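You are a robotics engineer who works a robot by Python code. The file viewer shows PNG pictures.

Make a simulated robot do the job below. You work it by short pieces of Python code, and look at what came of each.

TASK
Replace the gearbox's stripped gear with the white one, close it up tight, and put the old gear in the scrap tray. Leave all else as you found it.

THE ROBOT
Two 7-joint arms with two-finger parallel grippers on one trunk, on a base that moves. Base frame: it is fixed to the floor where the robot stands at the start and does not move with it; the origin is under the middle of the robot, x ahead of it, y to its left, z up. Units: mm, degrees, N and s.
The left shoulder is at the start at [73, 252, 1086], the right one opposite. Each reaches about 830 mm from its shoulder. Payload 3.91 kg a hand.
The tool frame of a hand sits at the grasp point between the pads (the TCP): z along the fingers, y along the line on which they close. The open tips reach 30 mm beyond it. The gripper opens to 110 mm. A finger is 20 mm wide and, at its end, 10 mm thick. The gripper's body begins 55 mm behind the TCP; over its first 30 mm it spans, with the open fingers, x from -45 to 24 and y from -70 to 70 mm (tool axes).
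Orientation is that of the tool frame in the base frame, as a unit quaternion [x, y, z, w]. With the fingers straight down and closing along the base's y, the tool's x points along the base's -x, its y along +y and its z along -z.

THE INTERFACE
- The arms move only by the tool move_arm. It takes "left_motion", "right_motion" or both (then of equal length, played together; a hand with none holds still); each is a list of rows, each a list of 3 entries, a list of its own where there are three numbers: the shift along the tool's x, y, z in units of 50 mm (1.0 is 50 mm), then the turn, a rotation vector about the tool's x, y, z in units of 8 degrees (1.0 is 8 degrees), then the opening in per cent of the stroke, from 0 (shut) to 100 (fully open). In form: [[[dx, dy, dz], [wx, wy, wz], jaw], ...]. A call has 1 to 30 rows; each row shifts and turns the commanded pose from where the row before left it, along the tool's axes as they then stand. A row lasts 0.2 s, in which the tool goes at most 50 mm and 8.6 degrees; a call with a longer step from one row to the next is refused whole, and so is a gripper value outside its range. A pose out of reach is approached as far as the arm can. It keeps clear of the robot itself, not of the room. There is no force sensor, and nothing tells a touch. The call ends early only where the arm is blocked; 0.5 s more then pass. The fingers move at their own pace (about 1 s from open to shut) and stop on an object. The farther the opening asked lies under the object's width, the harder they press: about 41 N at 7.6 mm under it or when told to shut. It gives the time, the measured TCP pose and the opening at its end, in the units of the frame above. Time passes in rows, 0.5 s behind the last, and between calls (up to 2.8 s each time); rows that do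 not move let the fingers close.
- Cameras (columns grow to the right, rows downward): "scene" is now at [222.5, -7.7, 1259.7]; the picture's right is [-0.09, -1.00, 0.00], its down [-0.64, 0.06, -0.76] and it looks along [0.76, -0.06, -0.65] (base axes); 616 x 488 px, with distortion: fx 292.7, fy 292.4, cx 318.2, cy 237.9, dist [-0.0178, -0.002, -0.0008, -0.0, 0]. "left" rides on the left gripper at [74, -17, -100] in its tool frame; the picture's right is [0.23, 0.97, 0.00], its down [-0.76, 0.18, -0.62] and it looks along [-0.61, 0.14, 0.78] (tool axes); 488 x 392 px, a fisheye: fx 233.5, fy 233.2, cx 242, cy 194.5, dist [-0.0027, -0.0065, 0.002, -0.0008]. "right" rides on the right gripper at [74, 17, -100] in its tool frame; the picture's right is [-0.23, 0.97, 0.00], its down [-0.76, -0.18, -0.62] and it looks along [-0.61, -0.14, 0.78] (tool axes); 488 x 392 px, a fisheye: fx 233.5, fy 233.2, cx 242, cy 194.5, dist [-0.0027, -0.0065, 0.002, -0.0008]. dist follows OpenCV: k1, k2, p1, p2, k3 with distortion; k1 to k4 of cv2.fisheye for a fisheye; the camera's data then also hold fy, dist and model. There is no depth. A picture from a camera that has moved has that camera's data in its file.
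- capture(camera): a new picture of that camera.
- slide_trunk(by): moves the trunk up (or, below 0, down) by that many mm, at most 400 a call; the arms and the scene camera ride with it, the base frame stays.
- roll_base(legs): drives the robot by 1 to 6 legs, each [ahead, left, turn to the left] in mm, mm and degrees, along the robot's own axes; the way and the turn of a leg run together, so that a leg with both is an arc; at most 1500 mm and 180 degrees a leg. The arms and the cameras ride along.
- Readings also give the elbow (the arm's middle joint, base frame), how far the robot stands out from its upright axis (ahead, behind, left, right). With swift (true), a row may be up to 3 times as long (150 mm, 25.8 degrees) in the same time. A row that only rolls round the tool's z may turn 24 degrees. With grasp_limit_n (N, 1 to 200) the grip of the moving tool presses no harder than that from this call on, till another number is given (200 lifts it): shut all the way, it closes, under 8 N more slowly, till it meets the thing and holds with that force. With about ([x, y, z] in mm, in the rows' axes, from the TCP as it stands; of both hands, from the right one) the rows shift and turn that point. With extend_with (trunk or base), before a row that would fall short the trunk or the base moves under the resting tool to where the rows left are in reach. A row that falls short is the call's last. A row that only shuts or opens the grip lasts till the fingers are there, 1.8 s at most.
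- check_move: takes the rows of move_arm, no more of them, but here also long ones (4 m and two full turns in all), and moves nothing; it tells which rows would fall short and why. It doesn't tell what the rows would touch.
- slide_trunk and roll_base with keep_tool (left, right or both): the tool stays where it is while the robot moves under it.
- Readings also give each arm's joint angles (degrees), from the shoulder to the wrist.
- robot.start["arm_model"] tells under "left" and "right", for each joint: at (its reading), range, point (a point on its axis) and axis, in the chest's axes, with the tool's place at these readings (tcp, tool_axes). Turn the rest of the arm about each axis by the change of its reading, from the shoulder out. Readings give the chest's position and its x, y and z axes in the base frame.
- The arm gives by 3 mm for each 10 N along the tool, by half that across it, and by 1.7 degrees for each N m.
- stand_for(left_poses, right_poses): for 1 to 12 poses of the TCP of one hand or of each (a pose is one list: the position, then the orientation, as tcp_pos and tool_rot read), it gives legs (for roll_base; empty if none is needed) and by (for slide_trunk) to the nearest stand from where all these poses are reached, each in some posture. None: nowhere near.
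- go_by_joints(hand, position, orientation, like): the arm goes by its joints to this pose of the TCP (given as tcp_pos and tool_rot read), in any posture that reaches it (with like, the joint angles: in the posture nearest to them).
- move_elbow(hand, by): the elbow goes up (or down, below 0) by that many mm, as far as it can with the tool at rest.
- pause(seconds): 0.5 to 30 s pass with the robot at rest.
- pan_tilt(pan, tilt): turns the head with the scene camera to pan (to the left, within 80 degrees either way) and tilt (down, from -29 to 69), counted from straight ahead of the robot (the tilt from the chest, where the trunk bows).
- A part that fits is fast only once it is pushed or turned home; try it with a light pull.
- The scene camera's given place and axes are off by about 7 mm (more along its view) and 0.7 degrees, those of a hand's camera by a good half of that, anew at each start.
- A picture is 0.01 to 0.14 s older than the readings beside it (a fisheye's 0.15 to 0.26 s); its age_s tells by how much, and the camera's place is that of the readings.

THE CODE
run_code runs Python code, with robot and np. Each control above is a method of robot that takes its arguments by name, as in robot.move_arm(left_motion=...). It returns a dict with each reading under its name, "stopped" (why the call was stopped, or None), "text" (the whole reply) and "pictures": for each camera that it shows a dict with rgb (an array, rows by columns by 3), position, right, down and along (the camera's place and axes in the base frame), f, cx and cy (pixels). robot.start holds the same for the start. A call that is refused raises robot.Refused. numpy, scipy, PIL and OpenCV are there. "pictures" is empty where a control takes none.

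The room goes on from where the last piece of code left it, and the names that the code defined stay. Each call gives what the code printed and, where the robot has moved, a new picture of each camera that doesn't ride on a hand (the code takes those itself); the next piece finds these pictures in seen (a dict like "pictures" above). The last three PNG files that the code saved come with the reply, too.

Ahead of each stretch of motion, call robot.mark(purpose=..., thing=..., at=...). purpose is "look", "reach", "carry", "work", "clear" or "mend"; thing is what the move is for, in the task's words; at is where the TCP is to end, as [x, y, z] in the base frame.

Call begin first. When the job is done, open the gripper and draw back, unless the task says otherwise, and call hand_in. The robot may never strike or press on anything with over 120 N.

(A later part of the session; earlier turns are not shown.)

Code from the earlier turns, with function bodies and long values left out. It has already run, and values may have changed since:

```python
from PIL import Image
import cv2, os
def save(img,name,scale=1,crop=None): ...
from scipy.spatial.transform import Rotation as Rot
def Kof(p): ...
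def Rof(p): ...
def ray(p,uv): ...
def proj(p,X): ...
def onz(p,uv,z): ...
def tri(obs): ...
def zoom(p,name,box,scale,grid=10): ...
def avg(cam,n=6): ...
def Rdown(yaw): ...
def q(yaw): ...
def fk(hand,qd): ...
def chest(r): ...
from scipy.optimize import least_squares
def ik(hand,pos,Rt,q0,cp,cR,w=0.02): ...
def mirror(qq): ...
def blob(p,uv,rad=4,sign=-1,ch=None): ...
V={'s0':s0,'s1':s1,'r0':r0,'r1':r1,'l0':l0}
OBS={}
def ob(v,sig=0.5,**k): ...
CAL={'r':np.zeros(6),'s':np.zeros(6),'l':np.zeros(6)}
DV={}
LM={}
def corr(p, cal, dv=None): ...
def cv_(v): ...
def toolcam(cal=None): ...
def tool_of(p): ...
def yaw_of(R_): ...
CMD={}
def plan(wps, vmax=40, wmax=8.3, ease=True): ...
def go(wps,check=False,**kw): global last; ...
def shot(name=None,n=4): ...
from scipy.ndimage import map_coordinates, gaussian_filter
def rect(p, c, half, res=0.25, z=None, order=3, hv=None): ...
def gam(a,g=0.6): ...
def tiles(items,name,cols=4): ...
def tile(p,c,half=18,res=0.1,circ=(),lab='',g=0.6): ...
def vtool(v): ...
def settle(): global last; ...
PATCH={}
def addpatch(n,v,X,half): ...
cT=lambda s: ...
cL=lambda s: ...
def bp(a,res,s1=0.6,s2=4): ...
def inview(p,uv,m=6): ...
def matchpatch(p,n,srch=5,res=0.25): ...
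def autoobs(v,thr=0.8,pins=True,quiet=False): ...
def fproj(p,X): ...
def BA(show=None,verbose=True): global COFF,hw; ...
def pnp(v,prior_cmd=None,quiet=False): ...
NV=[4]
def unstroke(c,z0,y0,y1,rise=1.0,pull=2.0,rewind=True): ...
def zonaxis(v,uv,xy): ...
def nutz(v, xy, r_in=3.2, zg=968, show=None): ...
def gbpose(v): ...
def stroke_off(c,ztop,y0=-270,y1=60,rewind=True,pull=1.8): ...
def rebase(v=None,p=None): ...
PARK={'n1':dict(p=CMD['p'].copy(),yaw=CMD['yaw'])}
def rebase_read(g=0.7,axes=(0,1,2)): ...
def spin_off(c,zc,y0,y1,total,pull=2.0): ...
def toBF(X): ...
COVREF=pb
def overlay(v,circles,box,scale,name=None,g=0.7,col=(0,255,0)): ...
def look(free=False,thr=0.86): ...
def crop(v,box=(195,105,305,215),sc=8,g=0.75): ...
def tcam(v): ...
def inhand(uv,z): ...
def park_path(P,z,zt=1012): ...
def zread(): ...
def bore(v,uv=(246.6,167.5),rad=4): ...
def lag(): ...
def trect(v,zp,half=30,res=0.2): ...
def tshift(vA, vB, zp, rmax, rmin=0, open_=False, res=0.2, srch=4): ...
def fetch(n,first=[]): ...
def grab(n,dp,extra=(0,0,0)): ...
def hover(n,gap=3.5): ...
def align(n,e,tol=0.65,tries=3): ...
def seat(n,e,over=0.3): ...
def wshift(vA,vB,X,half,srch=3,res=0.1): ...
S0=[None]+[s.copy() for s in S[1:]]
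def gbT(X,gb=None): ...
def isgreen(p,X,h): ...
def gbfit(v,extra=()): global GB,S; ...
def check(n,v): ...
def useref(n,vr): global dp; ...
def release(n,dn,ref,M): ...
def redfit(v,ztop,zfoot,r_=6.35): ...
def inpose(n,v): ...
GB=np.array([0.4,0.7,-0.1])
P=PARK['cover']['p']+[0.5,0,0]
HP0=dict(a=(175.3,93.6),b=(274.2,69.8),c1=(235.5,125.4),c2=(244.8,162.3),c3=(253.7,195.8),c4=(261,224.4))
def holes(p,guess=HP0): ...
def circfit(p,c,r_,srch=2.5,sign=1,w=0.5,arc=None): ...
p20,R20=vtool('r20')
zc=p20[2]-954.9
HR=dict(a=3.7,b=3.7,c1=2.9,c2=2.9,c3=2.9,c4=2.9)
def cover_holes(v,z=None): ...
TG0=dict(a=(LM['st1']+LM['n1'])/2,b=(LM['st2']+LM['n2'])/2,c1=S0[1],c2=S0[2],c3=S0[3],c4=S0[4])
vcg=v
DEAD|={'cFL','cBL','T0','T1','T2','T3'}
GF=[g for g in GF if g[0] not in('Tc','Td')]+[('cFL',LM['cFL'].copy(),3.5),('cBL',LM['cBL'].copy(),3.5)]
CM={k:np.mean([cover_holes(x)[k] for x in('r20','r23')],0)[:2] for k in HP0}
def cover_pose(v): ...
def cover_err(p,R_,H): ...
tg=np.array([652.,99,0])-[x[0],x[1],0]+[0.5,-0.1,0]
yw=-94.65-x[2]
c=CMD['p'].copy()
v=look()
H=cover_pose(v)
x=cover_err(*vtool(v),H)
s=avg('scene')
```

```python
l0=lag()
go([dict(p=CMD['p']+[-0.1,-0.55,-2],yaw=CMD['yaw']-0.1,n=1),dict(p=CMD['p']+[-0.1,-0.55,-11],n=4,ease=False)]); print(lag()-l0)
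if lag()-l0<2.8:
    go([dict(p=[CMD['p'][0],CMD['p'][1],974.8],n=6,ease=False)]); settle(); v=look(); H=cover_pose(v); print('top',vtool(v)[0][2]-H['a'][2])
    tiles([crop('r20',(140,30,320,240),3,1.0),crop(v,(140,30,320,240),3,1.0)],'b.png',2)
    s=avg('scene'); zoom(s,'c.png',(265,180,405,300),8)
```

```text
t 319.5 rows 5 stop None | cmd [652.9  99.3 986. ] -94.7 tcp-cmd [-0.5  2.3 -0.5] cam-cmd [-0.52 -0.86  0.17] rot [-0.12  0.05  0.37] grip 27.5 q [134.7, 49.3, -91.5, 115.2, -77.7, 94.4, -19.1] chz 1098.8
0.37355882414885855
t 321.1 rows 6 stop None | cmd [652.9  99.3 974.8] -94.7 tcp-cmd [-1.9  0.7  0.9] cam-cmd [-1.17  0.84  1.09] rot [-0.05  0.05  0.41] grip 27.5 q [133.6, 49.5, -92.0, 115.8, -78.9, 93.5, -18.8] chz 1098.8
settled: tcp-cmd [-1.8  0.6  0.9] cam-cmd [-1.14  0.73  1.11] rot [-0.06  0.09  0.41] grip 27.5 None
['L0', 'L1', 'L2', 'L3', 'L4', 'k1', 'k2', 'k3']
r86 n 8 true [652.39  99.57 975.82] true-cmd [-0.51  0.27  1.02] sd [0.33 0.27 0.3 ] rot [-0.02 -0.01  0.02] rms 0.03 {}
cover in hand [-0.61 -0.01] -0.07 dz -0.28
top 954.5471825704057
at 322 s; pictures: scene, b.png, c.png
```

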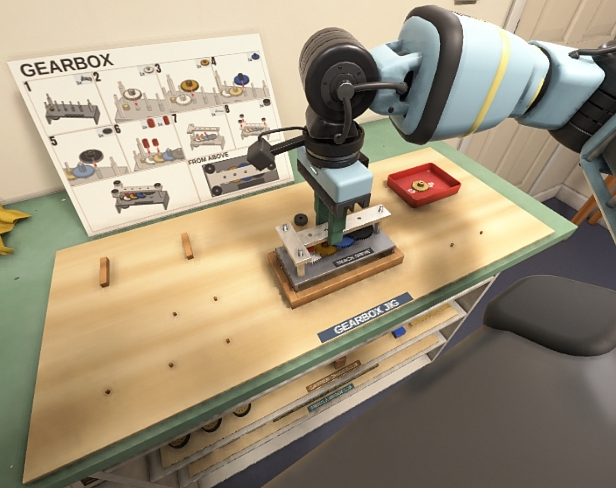

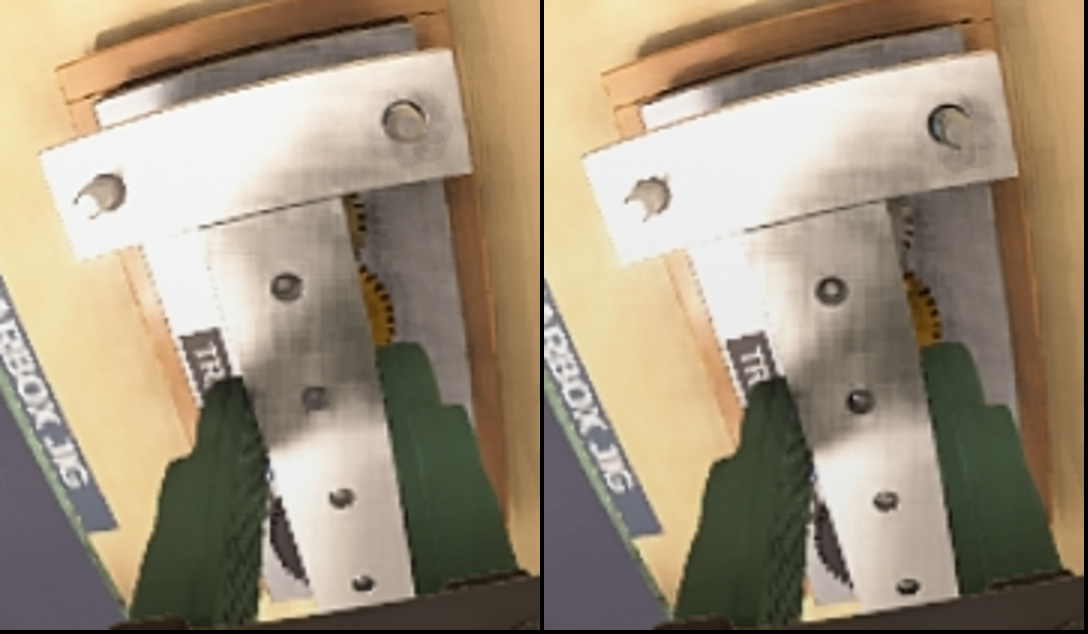

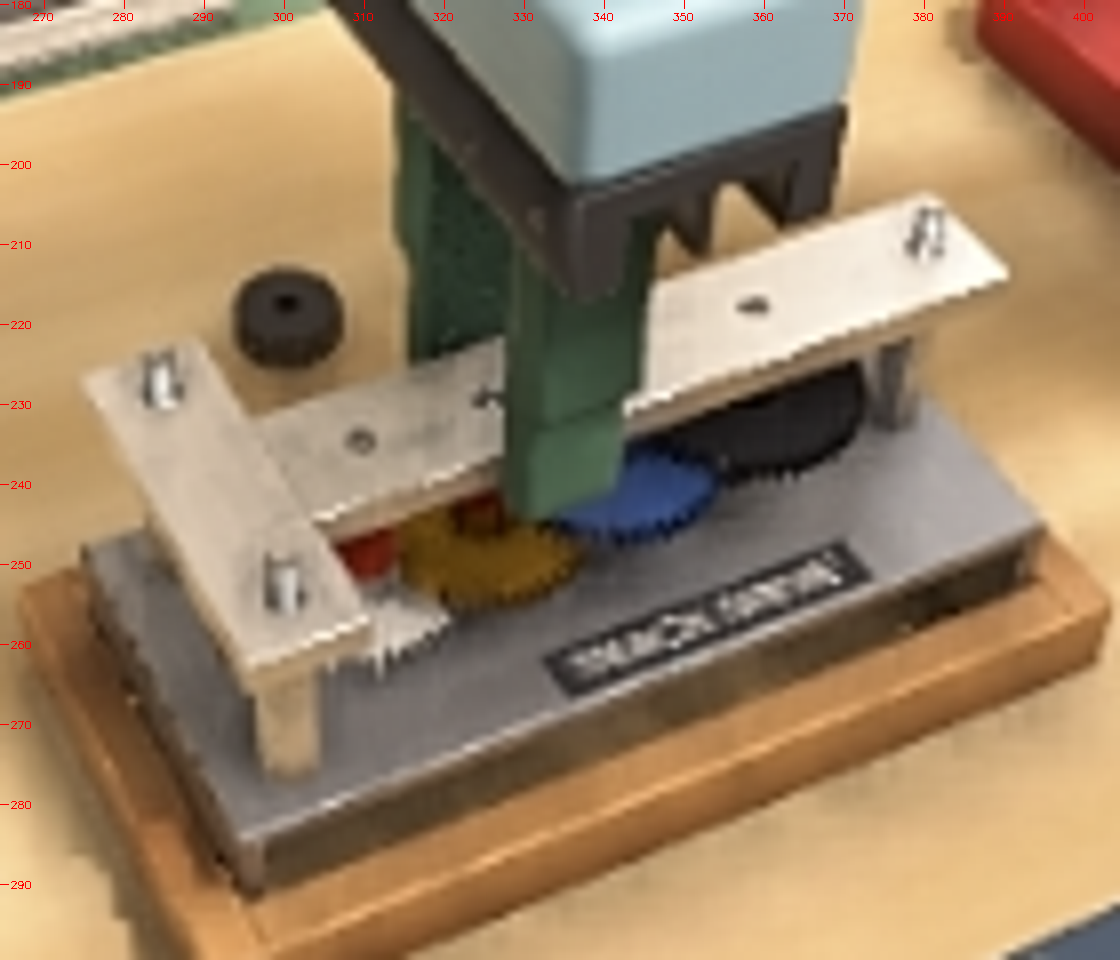

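```python
robot.mark(purpose='clear',thing='gearbox cover',at=[653,99,1005])
go([dict(jaw=42,n=1)]); settle(); v=look(); vcv=v; gbfit(v,extra=[]); 
for k in('a','b'): print(k,circfit(cv_(v),np.r_[gbT(TG0[k])[:2],954.9],3.7),gbT(TG0[k]))
for k in('c1','c2','c3','c4'): print(k,circfit(cv_(v),np.r_[gbT(TG0[k])[:2],954.9],2.9)[0],gbT(TG0[k]))
tiles([tile(cv_(v),np.r_[gbT(TG0[k])[:2],965.8],8,0.05,circ=(2,3),g=1.3) for k in'ab'],'a.png',2)
def to_nut(k,yaw=-95):
    K=LM[k]; c=CMD['p'].copy(); P=np.array([K[0]+0.8,K[1],902.6]); d=P-c; d[2]=0; d/=np.linalg.norm(d)
    big=abs(CMD['yaw']-yaw)>30
    go([dict(p=[c[0],c[1],1000],n=2,ease=False,jaw=42),dict(p=[c[0]+8*d[0],c[1]+8*d[1],1010],n=1,ease=False),dict(p=[P[0]-6*d[0],P[1]-6*d[1],1005],yaw=yaw,v=45,w=22 if big else 8),dict(p=P+[0,0,55],n=2,ease=False),dict(p=P+[0,0,14],n=2,ease=False),dict(p=P,n=3)],**(dict(swift=True) if big else {})); settle()
    DEAD.add(k); return look()
robot.mark(purpose='reach',thing='thumb nut',at=[766,87,903])
v=to_nut('k1'); save(gam(V[v]['rgb'],0.9),'b.png',2)
```

```text
t 322.1 rows 1 stop None | cmd [652.9  99.3 974.8] -94.7 tcp-cmd [-1.8  0.7  0.9] cam-cmd [-1.13  0.75  1.1 ] rot [-0.05  0.08  0.4 ] grip 42.0 q [133.6, 49.5, -92.0, 115.7, -78.9, 93.5, -18.8] chz 1098.8
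settled: tcp-cmd [-1.8  0.7  0.9] cam-cmd [-1.13  0.74  1.1 ] rot [-0.06  0.08  0.41] grip 42.0 None
['L0', 'L1', 'L2', 'L3', 'L4', 'k1', 'k2', 'k3']
r87 n 8 true [652.39  99.59 975.81] true-cmd [-0.51  0.28  1.01] sd [0.33 0.27 0.3 ] rot [-0.02 -0.01  0.01] rms 0.03 {}
gearbox [ 0.7   0.83 -0.09] {'Ta': (0.7, 0.9), 'st1': (0.8, 0.9)}
a (array([629.09, 160.29, 954.9 ]), 0.496367264959188) [629.14 160.44 966.93]
b (array([684.32, 155.94, 954.9 ]), 0.5388318654068602) [684.57 155.94 966.73]
c1 [654.34 130.3  954.9 ] [654.39 130.4  953.88]
c2 [652.26 104.38 954.9 ] [652.01 104.63 953.83]
c3 [649.9  76.8 954.9] [649.95  76.9  953.76]
c4 [647.67  46.99 954.9 ] [647.52  47.04 953.8 ]
t 325.6 rows 13 stop None | cmd [766.23  87.42 902.6 ] -95 tcp-cmd [-1.93  3.18 -0.7 ] cam-cmd [ 1.23  1.14 -1.12] rot [-0.11  0.1   0.17] grip 42.0 q [124.1, 39.9, -94.9, 89.6, -87.2, 87.5, -35.3] chz 1100.3
settled: tcp-cmd [-1.93  3.28 -0.5 ] cam-cmd [ 1.29  1.24 -0.93] rot [-0.11  0.07  0.18] grip 42.0 None
['k2']
r88 n 1 true [765.68  88.4  902.18] true-cmd [-0.55  0.98 -0.42] sd [0.43 0.71 0.71] rot [-0.01  0.01 -0.02] rms 0.24 {}
at 326 s; pictures: scene, a.png, b.png
```

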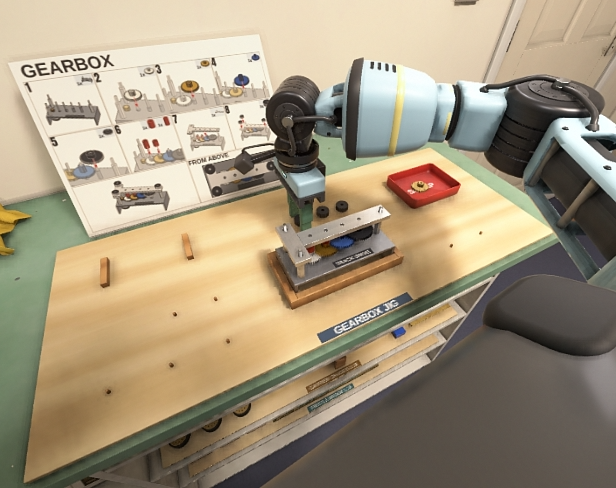

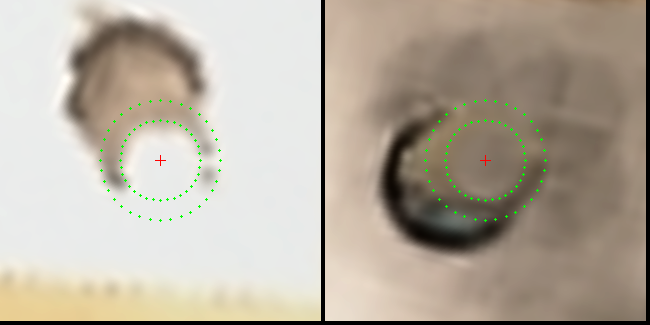

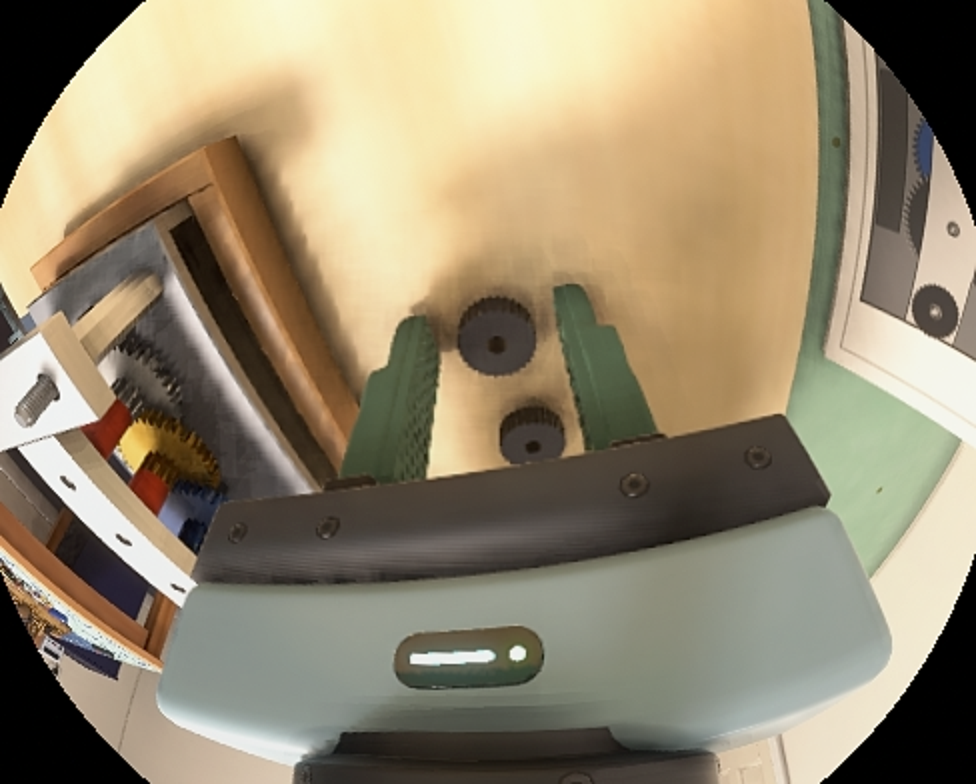

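```python
from scipy.optimize import minimize
def nut_edges(p,c,arc=100,R0=12.4):
    cam=p['position']; a0=np.arctan2(c[1]-cam[1],c[0]-cam[0]); th=a0+np.radians(np.linspace(-arc,arc,81)); rr=np.arange(-2,2.01,0.1)+R0
    X=np.stack([c[0]+rr[None]*np.cos(th)[:,None],c[1]+rr[None]*np.sin(th)[:,None],np.full((len(th),len(rr)),c[2])],-1); uv=fproj(p,X.reshape(-1,3))
    g=map_coordinates(p['rgb'].astype(float).mean(2),[uv[:,1],uv[:,0]],order=1).reshape(len(th),-1)
    lo=g[:,:6].mean(1); hi=g[:,-6:].mean(1); ok=hi-lo>35; fr=np.clip((hi[:,None]-g)/(hi-lo+1e-6)[:,None],0,1); r_=rr[0]+0.1*(fr.sum(1)-0.5)
    return th[ok],r_[ok]
def nut_circ(p,c,arc=95,fixR=None):
    c=np.array(c,float)
    for it in range(4):
        th,r_=nut_edges(p,c,arc)
        if fixR is None: A=np.c_[np.cos(th),np.sin(th),np.ones(len(th))]; x=np.linalg.lstsq(A,r_,rcond=None)[0]
        else: x=np.r_[np.linalg.lstsq(np.c_[np.cos(th),np.sin(th)],r_-fixR,rcond=None)[0],fixR]
        c[:2]+=x[:2]
    return c,x[2],len(th)
for x,n in(('r3','n1'),('r13','n2'),('r16','n3'),('r2','n2'),('r1','n2')):
    p,R_=vtool(x); t=R_.T@(LM[n]-p); print(x,t,nut_circ(tcam(x),t),circfit(tcam(x),t,3.1,1.5)[0])
t=inhand((248,172),19.3); print(v,nut_circ(tcam(v),t),circfit(tcam(v),t,3.1,1.5)[0])
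for x in('r4','r6','r8','r11','r15','r17'):
    t=inhand((246.7,171),20); print(x,nut_circ(tcam(x),t,50,12.4),circfit(tcam(x),t,3.1,1.5)[0])
```

```text
r3 [ 0.07 -0.8  18.69] (array([-0.23, -0.74, 18.69]), 12.777826446096537, 81) [-0.33 -0.85 18.69]
r13 [-2.45 -0.27 18.47] (array([-2.82, -0.26, 18.47]), 12.83288306690866, 81) [-3.75 -0.57 18.47]
r16 [ 0.1   1.99 17.43] (array([-0.17,  1.79, 17.43]), 12.838449971377264, 76) [-1.    1.64 17.43]
r2 [19.21 58.22 64.95] (array([19.14, 58.32, 64.95]), 12.873759134667894, 49) [19.51 58.17 64.95]
r1 [-65.56 -69.42  79.94] (array([-65.85, -69.6 ,  79.94]), 12.79886228322649, 81) [-67.26 -70.57  79.94]
r88 (array([-0.67,  0.27, 19.3 ]), 12.715860439526336, 78) [-0.81  0.12 19.3 ]
r4 (array([-1.6 , -0.67, 20.  ]), 12.4, 81) [-1.46 -0.82 20.  ]
r6 (array([-0.29, -0.67, 20.  ]), 12.4, 79) [-0.76 -0.47 20.  ]
r8 (array([-0.67, -0.5 , 20.  ]), 12.4, 80) [-0.91 -0.47 20.  ]
r11 (array([ 0.9 , -0.29, 20.  ]), 12.4, 79) [ 0.84 -0.17 20.  ]
r15 (array([ 0.01, -0.42, 20.  ]), 12.4, 78) [ 0.14 -0.32 20.  ]
r17 (array([-1.09, -0.67, 20.  ]), 12.4, 81) [-0.76 -0.82 20.  ]
at 326 s; pictures: none, as the robot has not moved
```

```python
def nut_open(v,zr):
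    c,R_,n=nut_circ(tcam(v),inhand((247.5,171.5),zr)); cam=toolcam()['position']; zs=(zr-cam[2])*12.81/R_+cam[2]; z=0.5*(zs+zr)
    c=cam+(c-cam)*(z-cam[2])/(zr-cam[2])+[0.3,0,0]; print('z by size',round(zs,2),'by reading',round(zr,2),'nut in tool',c); return c
def nut_held(v,z):
    c,_,n=nut_circ(tcam(v),inhand((246.8,171),z),45,12.81); return c+[0.3,0,0]
def take_nut(v):
    c=nut_open(v,vtool(v)[0][2]-882.6); z0=zread()
    go([dict(p=CMD['p']+CMD['R']@np.array([c[0],c[1]+0.45,0]),n=1,jaw=33),dict(jaw=0,n=1)]); settle(); v2=look(); dz=0.5*(zread()-z0)
    cn=nut_held(v2,c[2]+dz); print('held',cn); return cn
# gearbox-fixed landmarks follow the gearbox from here on
LM0={n:LM[n].copy() for n in LM}; STUD={1:TG0['a'],2:TG0['b'],3:np.r_[LM['n3'][:2],965.8]}
TPL={}
def matchpatch(p,n,srch=5,res=0.25):
    v,half=PATCH[n]; pr=cv_(v); X=onz(pr,OBS[v,n][0],LM0[n][2])
    if not inview(p,proj(p,LM[n])) or isgreen(p,LM[n],half*0.8): return None,0
    a=bp(rect(pr,X,half+6,res),res); m=int(6/res); a=a[m:-m,m:-m]
    b=bp(rect(p,LM[n],half+srch+6,res),res)[m:-m,m:-m]
    c=cv2.matchTemplate(b,a,cv2.TM_CCOEFF_NORMED); i,j=np.unravel_index(c.argmax(),c.shape)
    if i in(0,c.shape[0]-1) or j in(0,c.shape[1]-1): return None,0
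    di=0.5*(c[i-1,j]-c[i+1,j])/(c[i-1,j]-2*c[i,j]+c[i+1,j]); dj=0.5*(c[i,j-1]-c[i,j+1])/(c[i,j-1]-2*c[i,j]+c[i,j+1]); k=c.shape[0]//2
    return proj(p,LM[n]+[-(i+di-k)*res,-(j+dj-k)*res,0]),c.max()
GN=['T0','T1','T2','T3','h1','h2','h3']
def lookgb():
    # hand pose and gearbox shift together
    global GB
    DEAD.difference_update(GN)
    for n in GN: LM[n]=gbT(LM0[n])
    NV[0]+=1; v='r%d'%NV[0]; shot(v); DV[v]=np.zeros(6); autoobs(v,0.86,quiet=True); ns=[n for (w,n) in OBS if w==v]
    UV=np.array([OBS[v,n][0] for n in ns]); SG=np.array([0.3 if n[0]=='h' else OBS[v,n][1] for n in ns])[:,None]; G0=GB.copy()
    def f(x):
        X=np.array([gbT(LM0[n],x[6:]) if n in GN else LM[n] for n in ns])
        return np.r_[x[:6]/[.7,.7,.7,.12,.12,.12],(x[6:]-G0)/[.5,.5,.25],((fproj(corr(V[v],CAL['r'],x[:6]),X)-UV)/SG).ravel()]
    s=least_squares(f,np.r_[np.zeros(6),G0],loss='soft_l1',f_scale=1.5); DV[v]=s.x[:6]; GB=s.x[6:]
    print(v,ns,'true-cmd',vtool(v)[0]-CMD['p'],'gearbox',GB,'rms',np.sqrt(((s.fun[9:].reshape(-1,2)*SG)**2).mean()).round(2)); return v
def nut_err(v,i,z):
    cn=nut_held(v,z); p,R_=vtool(v); X=p+R_@cn; e=X-gbT(STUD[i]); e[2]=X[2]; print('nut in tool',cn,'off stud',e[:2],'top z',e[2].round(2)); return e
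def nut_hover(i,cn,yaw):
    t=gbT(STUD[i])-Rdown(yaw)@np.r_[cn[:2],0]+[0.4,-0.3,0]; zh=965.8+3.5+13+cn[2]; c=CMD['p'].copy(); d=np.r_[t[:2]-c[:2],0]; d/=np.linalg.norm(d)
    go([dict(p=c+[0,0,15],n=2,ease=False),dict(p=[c[0],c[1],1003],n=2,ease=False),dict(p=[c[0]+15*d[0],c[1]+15*d[1],1020],n=1,ease=False),dict(p=[t[0],t[1],1020],yaw=yaw,v=40,w=22),dict(p=[t[0],t[1],zh],n=3)],swift=True); settle(); v=lookgb()
    return v,nut_err(v,i,cn[2])
cn=take_nut(v)
robot.mark(purpose='carry',thing='thumb nut',at=[629,160,991])
v,e=nut_hover(1,cn,57)
overlay(v,[(gbT(STUD[1]),954.9,3.7),(gbT(STUD[1])+np.r_[e[:2],0],e[2],12.6),(gbT(S0[1]),954.9,2.9),(gbT(S0[2]),954.9,2.9)],(150,95,290,205),8,'a.png')
```

```text
z by size 20.24 by reading 19.58 nut in tool [-0.76  0.19 19.91]
t 327.2 rows 2 stop None | cmd [766.81  86.6  902.6 ] -95 tcp-cmd [-1.81  1.   -0.2 ] cam-cmd [-0.15 -0.64  1.01] rot [-0.    0.03  0.15] grip 24.2 q [124.2, 40.0, -94.8, 89.5, -87.1, 87.6, -35.5] chz 1100.3
settled: tcp-cmd [-1.81  1.   -0.2 ] cam-cmd [-0.18 -0.73  0.91] rot [0.   0.04 0.14] grip 24.2 None
['k2']
r89 n 1 true [765.98  86.34 903.16] true-cmd [-0.82 -0.26  0.56] sd [0.39 0.71 0.71] rot [ 0.01  0.   -0.01] rms 0.14 {}
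held [ 1.02 -0.08 20.48]
t 331.5 rows 17 stop None | cmd [ 630.03  161.04 1002.78] 57 tcp-cmd [-0.43  2.46  0.72] cam-cmd [-1.46  0.46  0.21] rot [ 0.24 -0.08  0.12] grip 24.2 q [128.8, 40.2, -79.6, 116.8, -77.4, 100.7, -158.4] chz 1094.9
settled: tcp-cmd [-0.53  2.36  0.82] cam-cmd [-1.56  0.43  0.29] rot [ 0.23 -0.07  0.1 ] grip 24.2 None
r90 ['T0', 'T1', 'T2', 'T3', 'L0', 'L1', 'L2', 'h1', 'h2', 'h3', 'k2', 'k3', 'pB', 'pC'] true-cmd [-1.77 -0.    0.28] gearbox [ 0.56  0.72 -0.04] rms 0.11
nut in tool [ 1.07 -0.09 20.48] off stud [-1.15 -0.14] top z 982.57
at 332 s; pictures: scene, a.png
```

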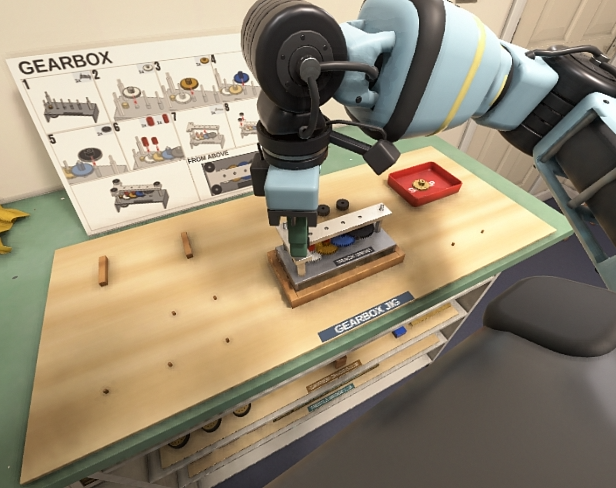

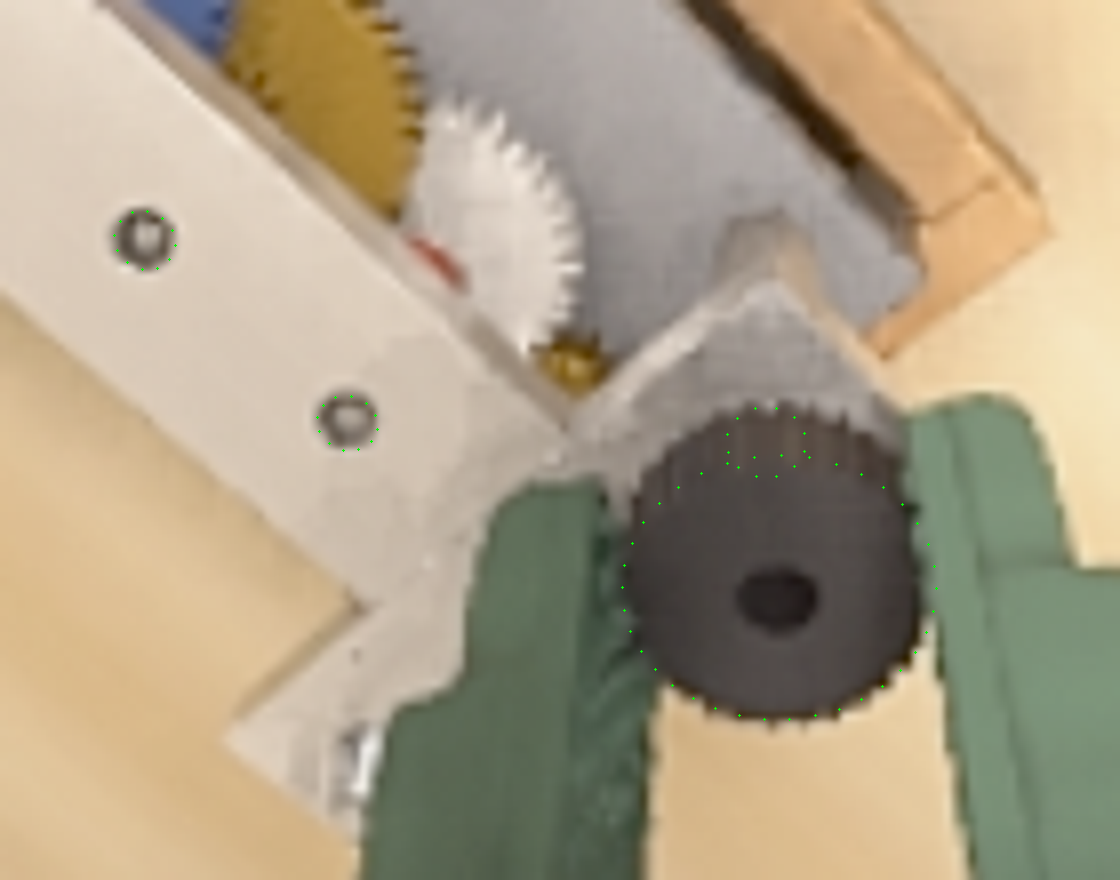

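```python
def nut_align(i,e,z,tol=0.55):
    v=None
    for k in range(3):
        if np.hypot(e[0],e[1])<tol: break
        go([dict(p=CMD['p']+[-0.85*e[0],-0.85*e[1],min(0,981.2-e[2])],n=2)]); settle(); v=lookgb(); e=nut_err(v,i,z)
    return e
def nut_down(i,e,z):
    go([dict(p=CMD['p']+[-0.6*e[0],-0.6*e[1],-0.5],n=1),dict(p=CMD['p']+[-0.6*e[0],-0.6*e[1],970.5-e[2]],n=5,ease=False)]); settle(); v=lookgb(); return v,nut_err(v,i,z)
e=nut_align(1,e,cn[2])
if np.hypot(e[0],e[1])<0.6: v,e=nut_down(1,e,cn[2]); Image.fromarray(crop(v,(170,105,310,215),7)).save('a.png')
```

```text
t 332.7 rows 2 stop None | cmd [ 631.01  161.16 1001.41] 57 tcp-cmd [-1.01  1.54  0.39] cam-cmd [-0.83 -0.18  1.38] rot [ 0.18 -0.13  0.2 ] grip 24.2 q [128.7, 40.1, -79.7, 116.6, -77.6, 100.7, -158.6] chz 1094.9
settled: tcp-cmd [-1.01  1.44  0.29] cam-cmd [-0.79 -0.31  1.38] rot [ 0.18 -0.13  0.17] grip 24.2 None
r91 ['T0', 'T1', 'T2', 'T3', 'L0', 'L1', 'L2', 'h1', 'h2', 'h3', 'k2', 'k3', 'pB', 'pC'] true-cmd [-1.37  0.1   0.84] gearbox [ 0.5   0.71 -0.  ] rms 0.09
nut in tool [ 1.07 -0.09 20.48] off stud [0.33 0.1 ] top z 981.76
t 334.7 rows 6 stop None | cmd [630.81 161.1  990.15] 57 tcp-cmd [-3.11  1.7   3.85] cam-cmd [-3.61  0.44  3.57] rot [ 0.03 -0.1   0.12] grip 24.2 q [128.0, 40.5, -80.9, 117.4, -78.6, 99.6, -158.4] chz 1097.0
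settled: tcp-cmd [-3.11  1.8   3.85] cam-cmd [-3.59  0.47  3.54] rot [ 0.04 -0.06  0.15] grip 24.2 None
r92 ['T0', 'T1', 'T2', 'T3', 'L0', 'L1', 'L2', 'h1', 'h2', 'h3', 'k2', 'k3', 'pC'] true-cmd [-2.98 -0.4   3.53] gearbox [ 0.38  0.84 -0.01] rms 0.09
nut in tool [ 1.08 -0.14 20.48] off stud [-1.32 -0.69] top z 973.19
at 335 s; pictures: scene, a.png
```

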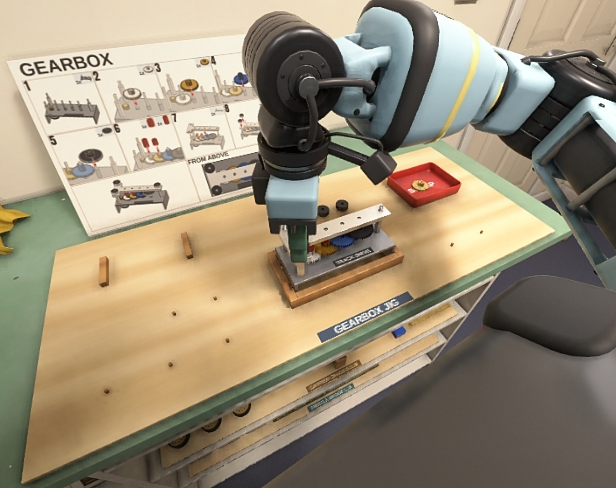

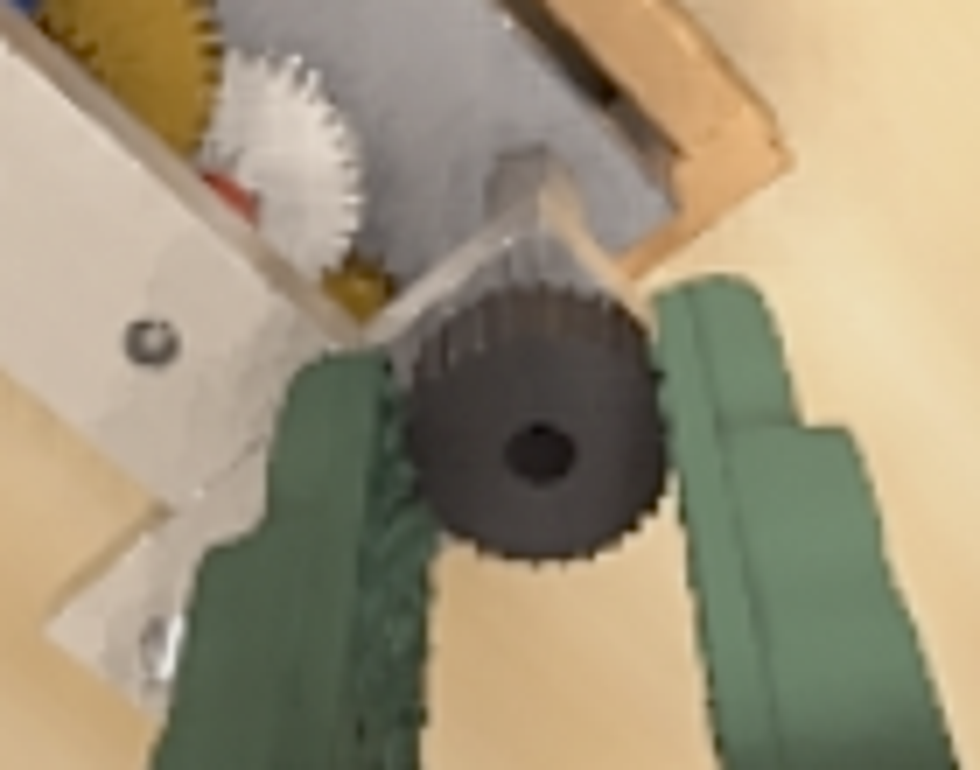

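```python
for x,zt in(('r4',968.8),('r6',969.9),('r8',971.0),('r11',975.4)):
    p,R_=vtool(x); c=nut_held(x,p[2]-zt); print(x,c,(p+R_@c-STUD[1])[:2], 'in tool',(R_.T@(p+R_@c-STUD[1]))[:2])
tiles([crop(x,(200,110,300,200),5) for x in('r8','r11',v)],'a.png',3)
s=avg('scene'); zoom(s,'c.png',(270,225,330,290),14)
```

```text
r4 [ 0.43 -0.33 18.26] [-0.31 -0.35] in tool [0.47 0.03]
r6 [ 0.82 -0.54 19.48] [ 0.04 -0.26] in tool [ 0.2  -0.16]
r8 [ 0.16 -0.42 19.86] [-0.44 -0.21] in tool [0.4  0.29]
r11 [ 1.19 -0.34 20.63] [-0.28 -0.23] in tool [0.31 0.13]
at 335 s; pictures: a.png, c.png
```

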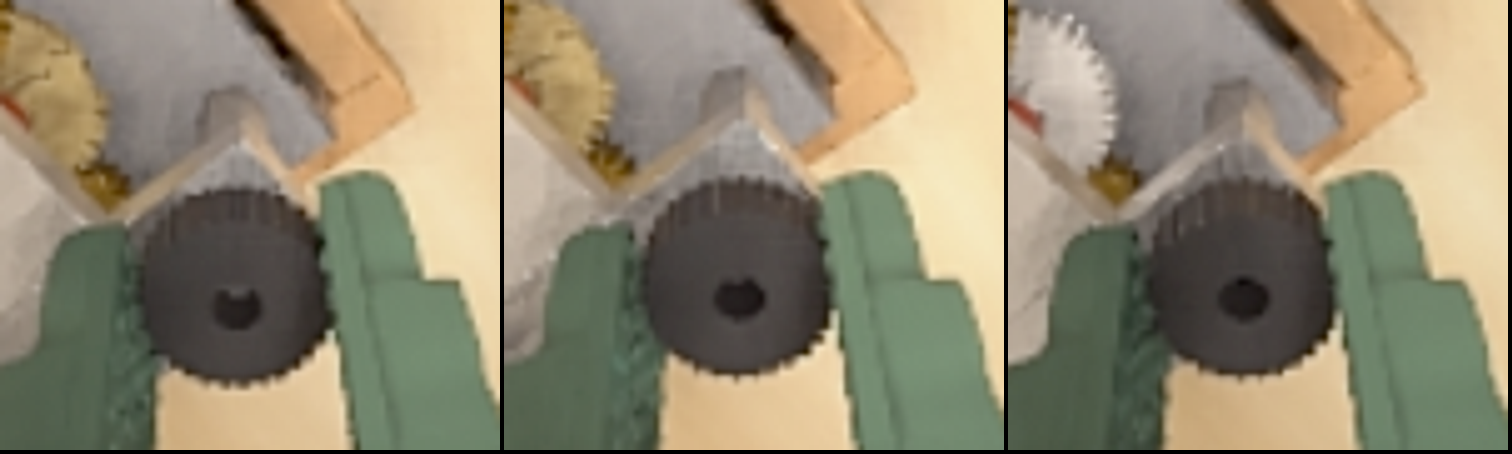

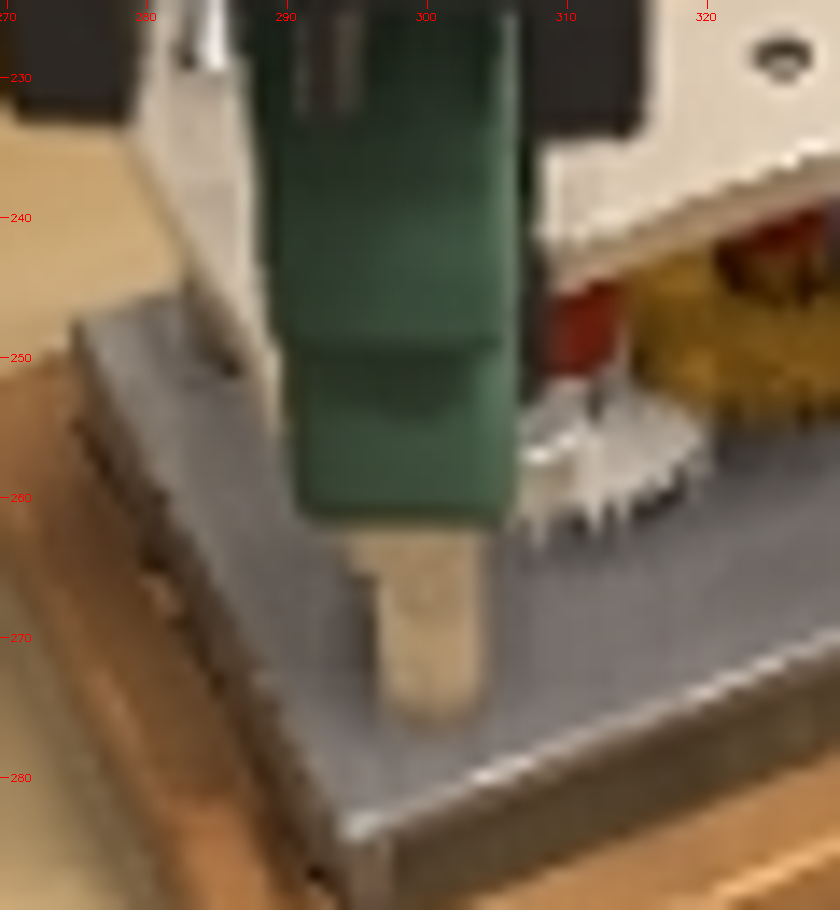

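```python
def nut_held(v,z):
    c,_,n=nut_circ(tcam(v),inhand((246.8,171),z),45,12.81); return c
def turn_on(y1,ecc=(0,0),dz=None,shift=(0,0,0),w=23.5,tail=0):
    y0=CMD['yaw']; ec=np.r_[ecc,0]; A=CMD['p']+Rdown(y0)@ec; dz=(y1-y0)/360*1.2 if dz is None else dz
    n=int(np.ceil(abs(y1+tail-y0)/w)); ys=list(np.linspace(y0,y1+tail,n+1)[1:])+(list(np.linspace(y1+tail,y1,int(np.ceil(tail/8))+1)[1:]) if tail else [])
    return go([dict(p=A+np.array(shift)*min(1,(k+1)/2)-Rdown(y)@ec+[0,0,dz*(y-y0)/(y1-y0)],yaw=y,n=1,ease=False) for k,y in enumerate(ys)],swift=True)
def nutstate(i,zg):
    settle(); v=lookgb(); z=nutz(v,gbT(STUD[i]),zg=zg)-0.5; p,R_=vtool(v); print('>>> nut top %.2f'%z,'hand off stud',(p-gbT(STUD[i]))[:2],'tool z of top %.1f'%(p[2]-z),'wind-up %.2f'%((yaw_of(R_)-CMD['yaw']+180)%360-180)); return v,z
robot.mark(purpose='work',thing='thumb nut',at=[629,160,987])
turn_on(-268,(0.75,0.3),shift=(0.3,0,1.3))
v,z=nutstate(1,971); Image.fromarray(crop(v,(170,105,310,215),7)).save('a.png')
for x in('r3','r13','r14','r16'): print(x,nutz(x,LM[{'r3':'n1','r13':'n2','r14':'n2','r16':'n3'}[x]]))
```

```text
t 338.4 rows 14 stop None | cmd [630.72 161.4  990.36] -268.0 tcp-cmd [-2.52  1.6   2.24] cam-cmd [-2.87  0.18  2.44] rot [-0.02 -0.13  0.36] grip 24.2 q [150.3, 39.2, -107.1, 117.4, -68.9, 82.1, 161.3] chz 1096.4
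settled: tcp-cmd [-2.52  1.5   2.24] cam-cmd [-2.9   0.13  2.47] rot [ 0.08 -0.11  0.22] grip 24.2 None
r93 ['T0', 'T1', 'T2', 'L0', 'L1', 'L2', 'L3', 'h1', 'h2', 'h3', 'k2', 'k3'] true-cmd [-2.84 -0.97  2.56] gearbox [ 0.45  0.74 -0.04] rms 0.11
>>> nut top 971.30 hand off stud [-0.95  0.1 ] tool z of top 21.6 wind-up 0.28
r3 968.649999999994
r13 968.7999999999938
r14 968.3999999999942
r16 969.3999999999933
at 339 s; pictures: scene, a.png
```

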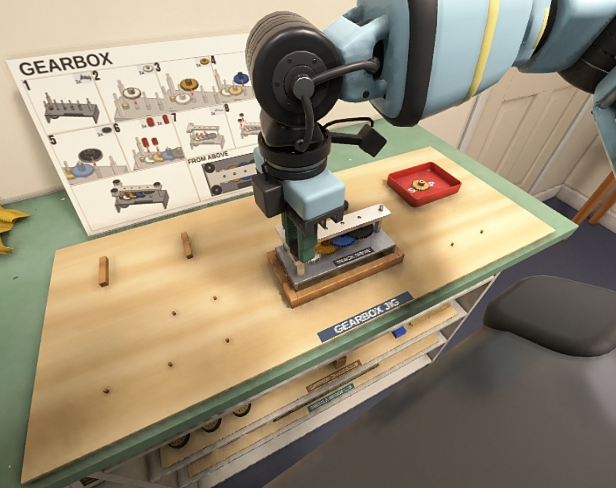

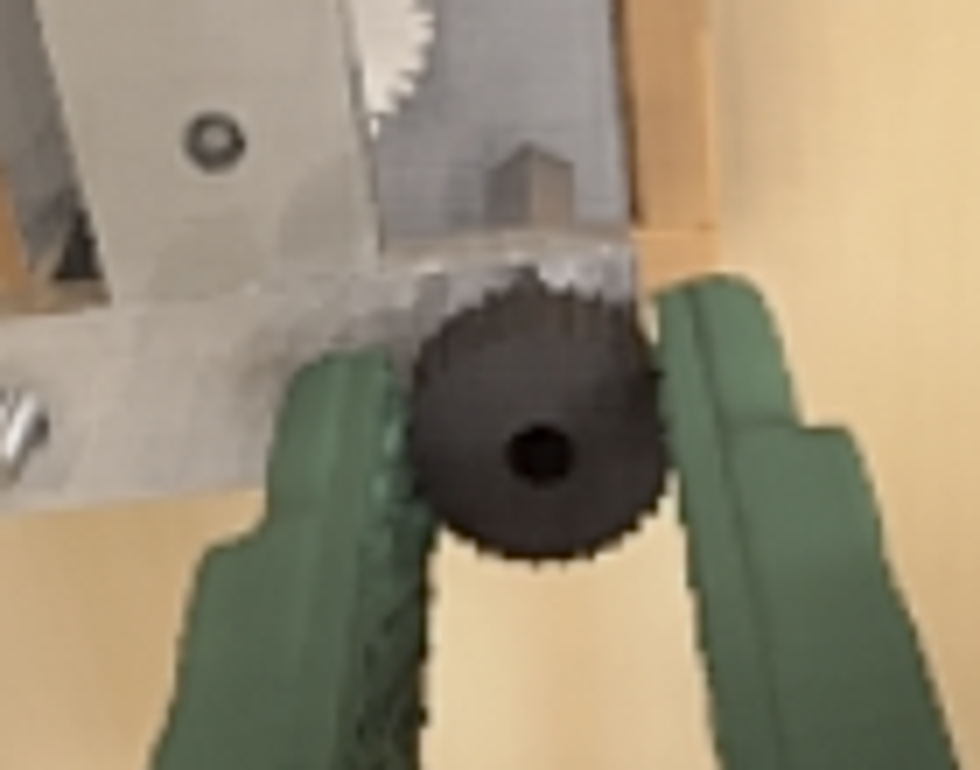

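```python
def nutstate(i,zg):
    settle(); v=lookgb(); z=nutz(v,gbT(STUD[i]),zg=zg)-1.0; p,R_=vtool(v); print('>>> nut top %.2f'%z,'hand z %.2f'%p[2],'hand off stud',(p-gbT(STUD[i]))[:2],'tool z of top %.1f'%(p[2]-z),'wind-up %.2f'%((yaw_of(R_)-CMD['yaw']+180)%360-180)); return v,z
OFFS=np.array([-1.6,-0.3,1.0])
def regrip(i,ztop,y0):
    global OFFS
    want=np.r_[gbT(STUD[i])[:2],ztop+19.6]
    go([dict(jaw=34,n=1),dict(p=want-OFFS,yaw=y0,w=23.5,ease=False)],swift=True); settle(); v=lookgb(); OFFS=0.3*OFFS+0.7*(vtool(v)[0]-CMD['p'])
    want=np.r_[gbT(STUD[i])[:2],ztop+19.6]; z=nutz(v,gbT(STUD[i]),zg=ztop)-1.0; print('>>> free nut top %.2f'%z)
    d=want-OFFS-CMD['p']
    r=go(([dict(p=want-OFFS,n=1,jaw=30)] if np.abs(d).max()>0.6 else [])+[dict(jaw=0,n=1)]); return z
zt=970.8
for k in range(2):
    regrip(1,zt,60); turn_on(-270,dz=-1.0); zt-=0.92; v,z=nutstate(1,zt)
Image.fromarray(crop(v,(170,105,310,215),7)).save('a.png')
```

```text
t 342.6 rows 15 stop None | cmd [630.43 160.63 989.4 ] 60 tcp-cmd [1.07 0.27 0.5 ] cam-cmd [-0.13  1.54  0.38] rot [0.39 0.12 0.28] grip 34.0 q [128.3, 40.6, -81.3, 117.1, -78.5, 99.0, -162.1] chz 1093.5
settled: tcp-cmd [0.67 0.37 0.6 ] cam-cmd [0.19 1.84 0.51] rot [0.28 0.07 0.15] grip 34.0 None
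r94 ['T0', 'T1', 'T2', 'T3', 'L0', 'L1', 'L2', 'h1', 'h2', 'h3', 'k2', 'k3', 'pC'] true-cmd [-0.83  0.13  0.34] gearbox [ 0.48  0.86 -0.01] rms 0.09
>>> free nut top 970.40
t 343.7 rows 1 stop None | cmd [630.43 160.63 989.4 ] 60 tcp-cmd [-1.13  1.67  0.9 ] cam-cmd [-2.25  2.01  0.33] rot [0.26 0.03 0.16] grip 24.0 q [128.4, 40.5, -81.4, 117.4, -78.4, 99.0, -161.6] chz 1093.5
t 347.2 rows 15 stop None | cmd [630.43 160.63 988.4 ] -270.0 tcp-cmd [-1.13  1.27 -0.9 ] cam-cmd [-2.07  1.55  1.23] rot [ 0.25 -0.03  0.14] grip 24.0 q [149.1, 39.5, -106.2, 117.5, -69.5, 82.3, 163.8] chz 1094.9
settled: tcp-cmd [-1.13  1.27 -0.9 ] cam-cmd [-2.04  1.6   1.27] rot [ 0.29 -0.01  0.11] grip 24.0 None
r95 ['T0', 'T1', 'T2', 'L0', 'L1', 'L2', 'L3', 'h1', 'h2', 'h3', 'k2', 'k3'] true-cmd [-2.46  0.59  0.7 ] gearbox [0.53 0.73 0.01] rms 0.06
>>> nut top 969.98 hand z 989.10 hand off stud [-0.89  0.92] tool z of top 19.1 wind-up 0.15
t 351.8 rows 16 stop None | cmd [629.92 160.3  988.94] 60 tcp-cmd [-1.22  1.9  -1.54] cam-cmd [-0.22  1.02 -0.99] rot [0.33 0.09 0.34] grip 34.0 q [128.2, 40.6, -81.7, 117.4, -78.6, 98.7, -161.8] chz 1094.7
settled: tcp-cmd [-1.42  1.9  -1.94] cam-cmd [-1.11  2.38 -2.19] rot [0.15 0.22 0.09] grip 34.0 None
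r96 ['T0', 'T1', 'T2', 'T3', 'L0', 'L1', 'L2', 'h1', 'h2', 'h3', 'k2', 'k3', 'pC'] true-cmd [-1.07  1.   -2.13] gearbox [0.32 1.03 0.09] rms 0.18
>>> free nut top 969.38
t 353.1 rows 2 stop None | cmd [629.63 159.87 990.81] 60 tcp-cmd [-1.03  2.73 -2.71] cam-cmd [-1.09  2.02 -2.38] rot [0.2  0.08 0.1 ] grip 24.5 q [128.3, 40.7, -81.6, 117.6, -78.5, 98.8, -161.5] chz 1094.6
t 356.5 rows 15 stop None | cmd [629.63 159.87 989.81] -270.0 tcp-cmd [ 0.67  2.73 -2.91] cam-cmd [-0.95  2.09 -2.47] rot [0.07 0.21 0.11] grip 24.5 q [149.4, 39.4, -107.2, 117.5, -69.3, 81.7, 163.5] chz 1097.0
settled: tcp-cmd [ 0.67  2.73 -2.91] cam-cmd [-1.    2.08 -2.58] rot [0.07 0.19 0.1 ] grip 24.5 None
r97 ['T0', 'T1', 'T2', 'L0', 'L1', 'L2', 'L3', 'h1', 'h2', 'h3', 'k2', 'k3'] true-cmd [-1.72  0.5  -2.74] gearbox [0.37 0.71 0.05] rms 0.18
>>> nut top 968.86 hand z 987.07 hand off stud [-0.74  0.11] tool z of top 18.2 wind-up 0.14
at 357 s; pictures: scene, a.png
```

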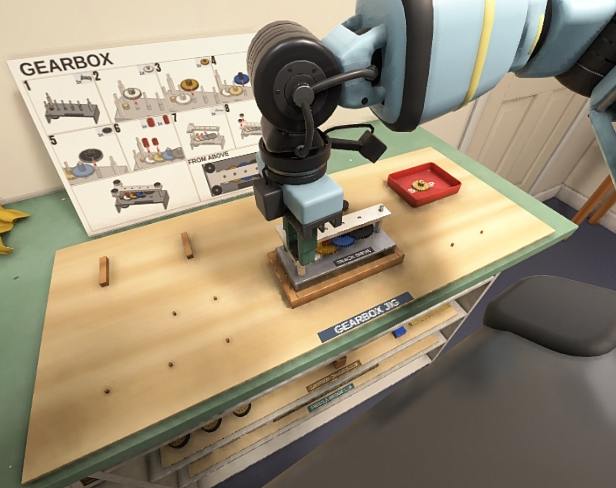

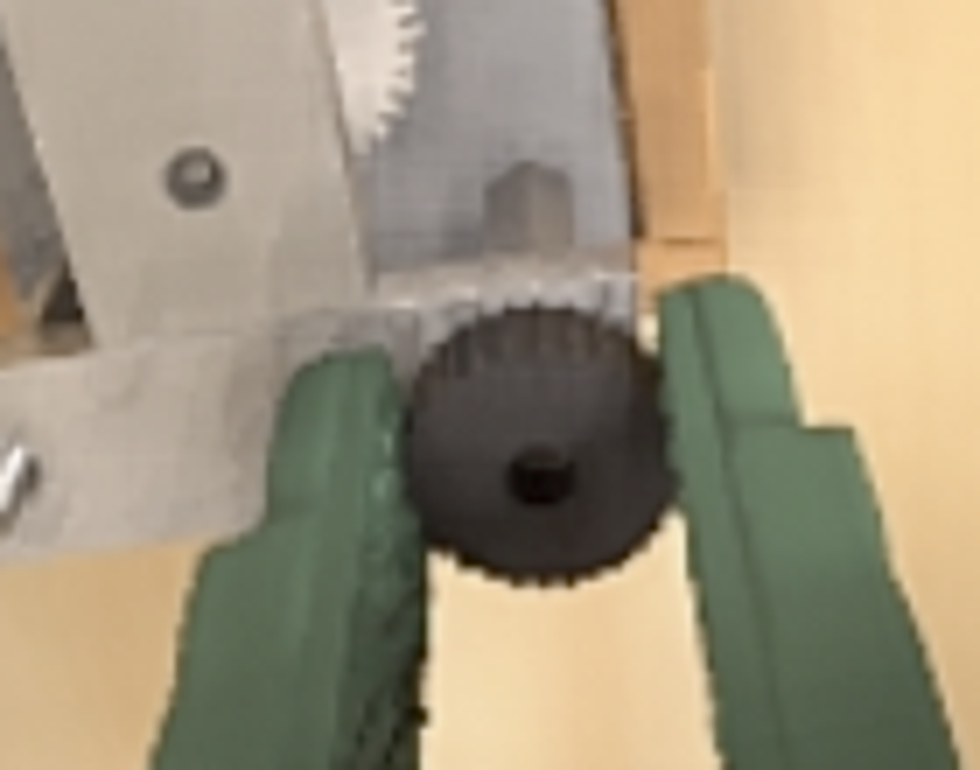

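```python
regrip(1,968.9,60); turn_on(-270,dz=-0.9); v,z=nutstate(1,968)
regrip(1,968.0,60); pa=shot(); turn_on(-120,dz=-0.4,w=15); v,z=nutstate(1,967.7)
tiles([crop(pa,(215,135,280,200),9),crop(v,(215,135,280,200),9)],'a.png',2)
```

```text
t 361.0 rows 16 stop None | cmd [629.72 159.56 989.83] 60 tcp-cmd [-1.72  1.84 -2.43] cam-cmd [-1.12  1.5  -1.24] rot [-0.   -0.22  0.37] grip 34.4 q [128.8, 40.7, -81.9, 117.9, -78.6, 98.7, -161.6] chz 1094.2
settled: tcp-cmd [-1.32  1.64 -2.93] cam-cmd [-0.79  1.27 -1.69] rot [ 0.08 -0.06  0.28] grip 34.4 None
r98 ['T0', 'T1', 'T2', 'T3', 'L0', 'L1', 'L2', 'h1', 'h2', 'h3', 'k2', 'k3', 'pC'] true-cmd [-1.77  0.73 -2.65] gearbox [0.33 0.68 0.03] rms 0.19
>>> free nut top 968.25
t 362.1 rows 2 stop None | cmd [630.19 159.52 990.75] 60 tcp-cmd [-1.89  1.58 -3.05] cam-cmd [-1.39  1.23 -1.82] rot [ 0.1  -0.05  0.27] grip 24.2 q [128.7, 40.8, -81.8, 117.7, -78.4, 98.8, -161.6] chz 1094.2
t 365.5 rows 15 stop None | cmd [630.19 159.52 989.85] -270.0 tcp-cmd [-1.59  1.38 -3.45] cam-cmd [-2.51  1.39 -3.41] rot [0.12 0.04 0.35] grip 24.2 q [149.4, 39.5, -107.0, 117.7, -69.5, 81.8, 163.5] chz 1096.0
settled: tcp-cmd [-1.59  1.38 -3.45] cam-cmd [-2.48  1.41 -3.4 ] rot [0.13 0.04 0.4 ] grip 24.2 None
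r99 ['T0', 'T1', 'T2', 'L0', 'L1', 'L2', 'L3', 'h1', 'h2', 'h3', 'k2', 'k3'] true-cmd [-2.52  0.56 -2.66] gearbox [0.27 0.68 0.07] rms 0.18
>>> nut top 967.75 hand z 987.20 hand off stud [-0.87 -0.14] tool z of top 19.4 wind-up 0.41
t 370.1 rows 16 stop None | cmd [630.1  159.5  989.85] 60 tcp-cmd [-1.    2.   -3.85] cam-cmd [-0.03  1.8  -2.56] rot [ 0.01 -0.2   0.39] grip 34.0 q [128.4, 40.7, -81.7, 117.7, -78.9, 98.8, -161.7] chz 1093.5
settled: tcp-cmd [-0.8   1.9  -3.65] cam-cmd [ 0.07  1.67 -2.38] rot [ 0.04 -0.15  0.29] grip 34.0 None
r100 ['T0', 'T1', 'T2', 'T3', 'L0', 'L1', 'L2', 'h1', 'h2', 'h3', 'k2', 'k3', 'pC'] true-cmd [-1.31  0.77 -2.99] gearbox [0.28 0.75 0.03] rms 0.18
>>> free nut top 967.45
t 371.2 rows 1 stop None | cmd [630.1  159.5  989.85] 60 tcp-cmd [-1.7   1.4  -2.35] cam-cmd [-0.71  2.08 -2.4 ] rot [ 0.09 -0.06  0.32] grip 23.9 q [128.4, 40.7, -81.7, 117.7, -78.7, 98.8, -161.7] chz 1093.5
t 374.2 rows 12 stop None | cmd [630.1  159.5  989.45] -120.0 tcp-cmd [-1.4   1.5  -1.95] cam-cmd [-0.33  0.91 -2.73] rot [0.1  0.14 0.71] grip 24.4 q [137.3, 41.0, -93.5, 117.7, -75.2, 90.8, 16.0] chz 1098.2
settled: tcp-cmd [-1.4   1.5  -1.95] cam-cmd [-0.31  0.88 -2.68] rot [0.07 0.17 0.57] grip 24.4 None
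r101 ['L0', 'L4', 'h1', 'h2', 'h3', 'k2', 'k3', 'pC'] true-cmd [-0.54  0.34 -2.18] gearbox [ 1.42  0.83 -0.14] rms 0.17
>>> nut top 969.15 hand z 987.28 hand off stud [-0.34 -0.6 ] tool z of top 18.1 wind-up 0.68
at 375 s; pictures: scene, a.png
```

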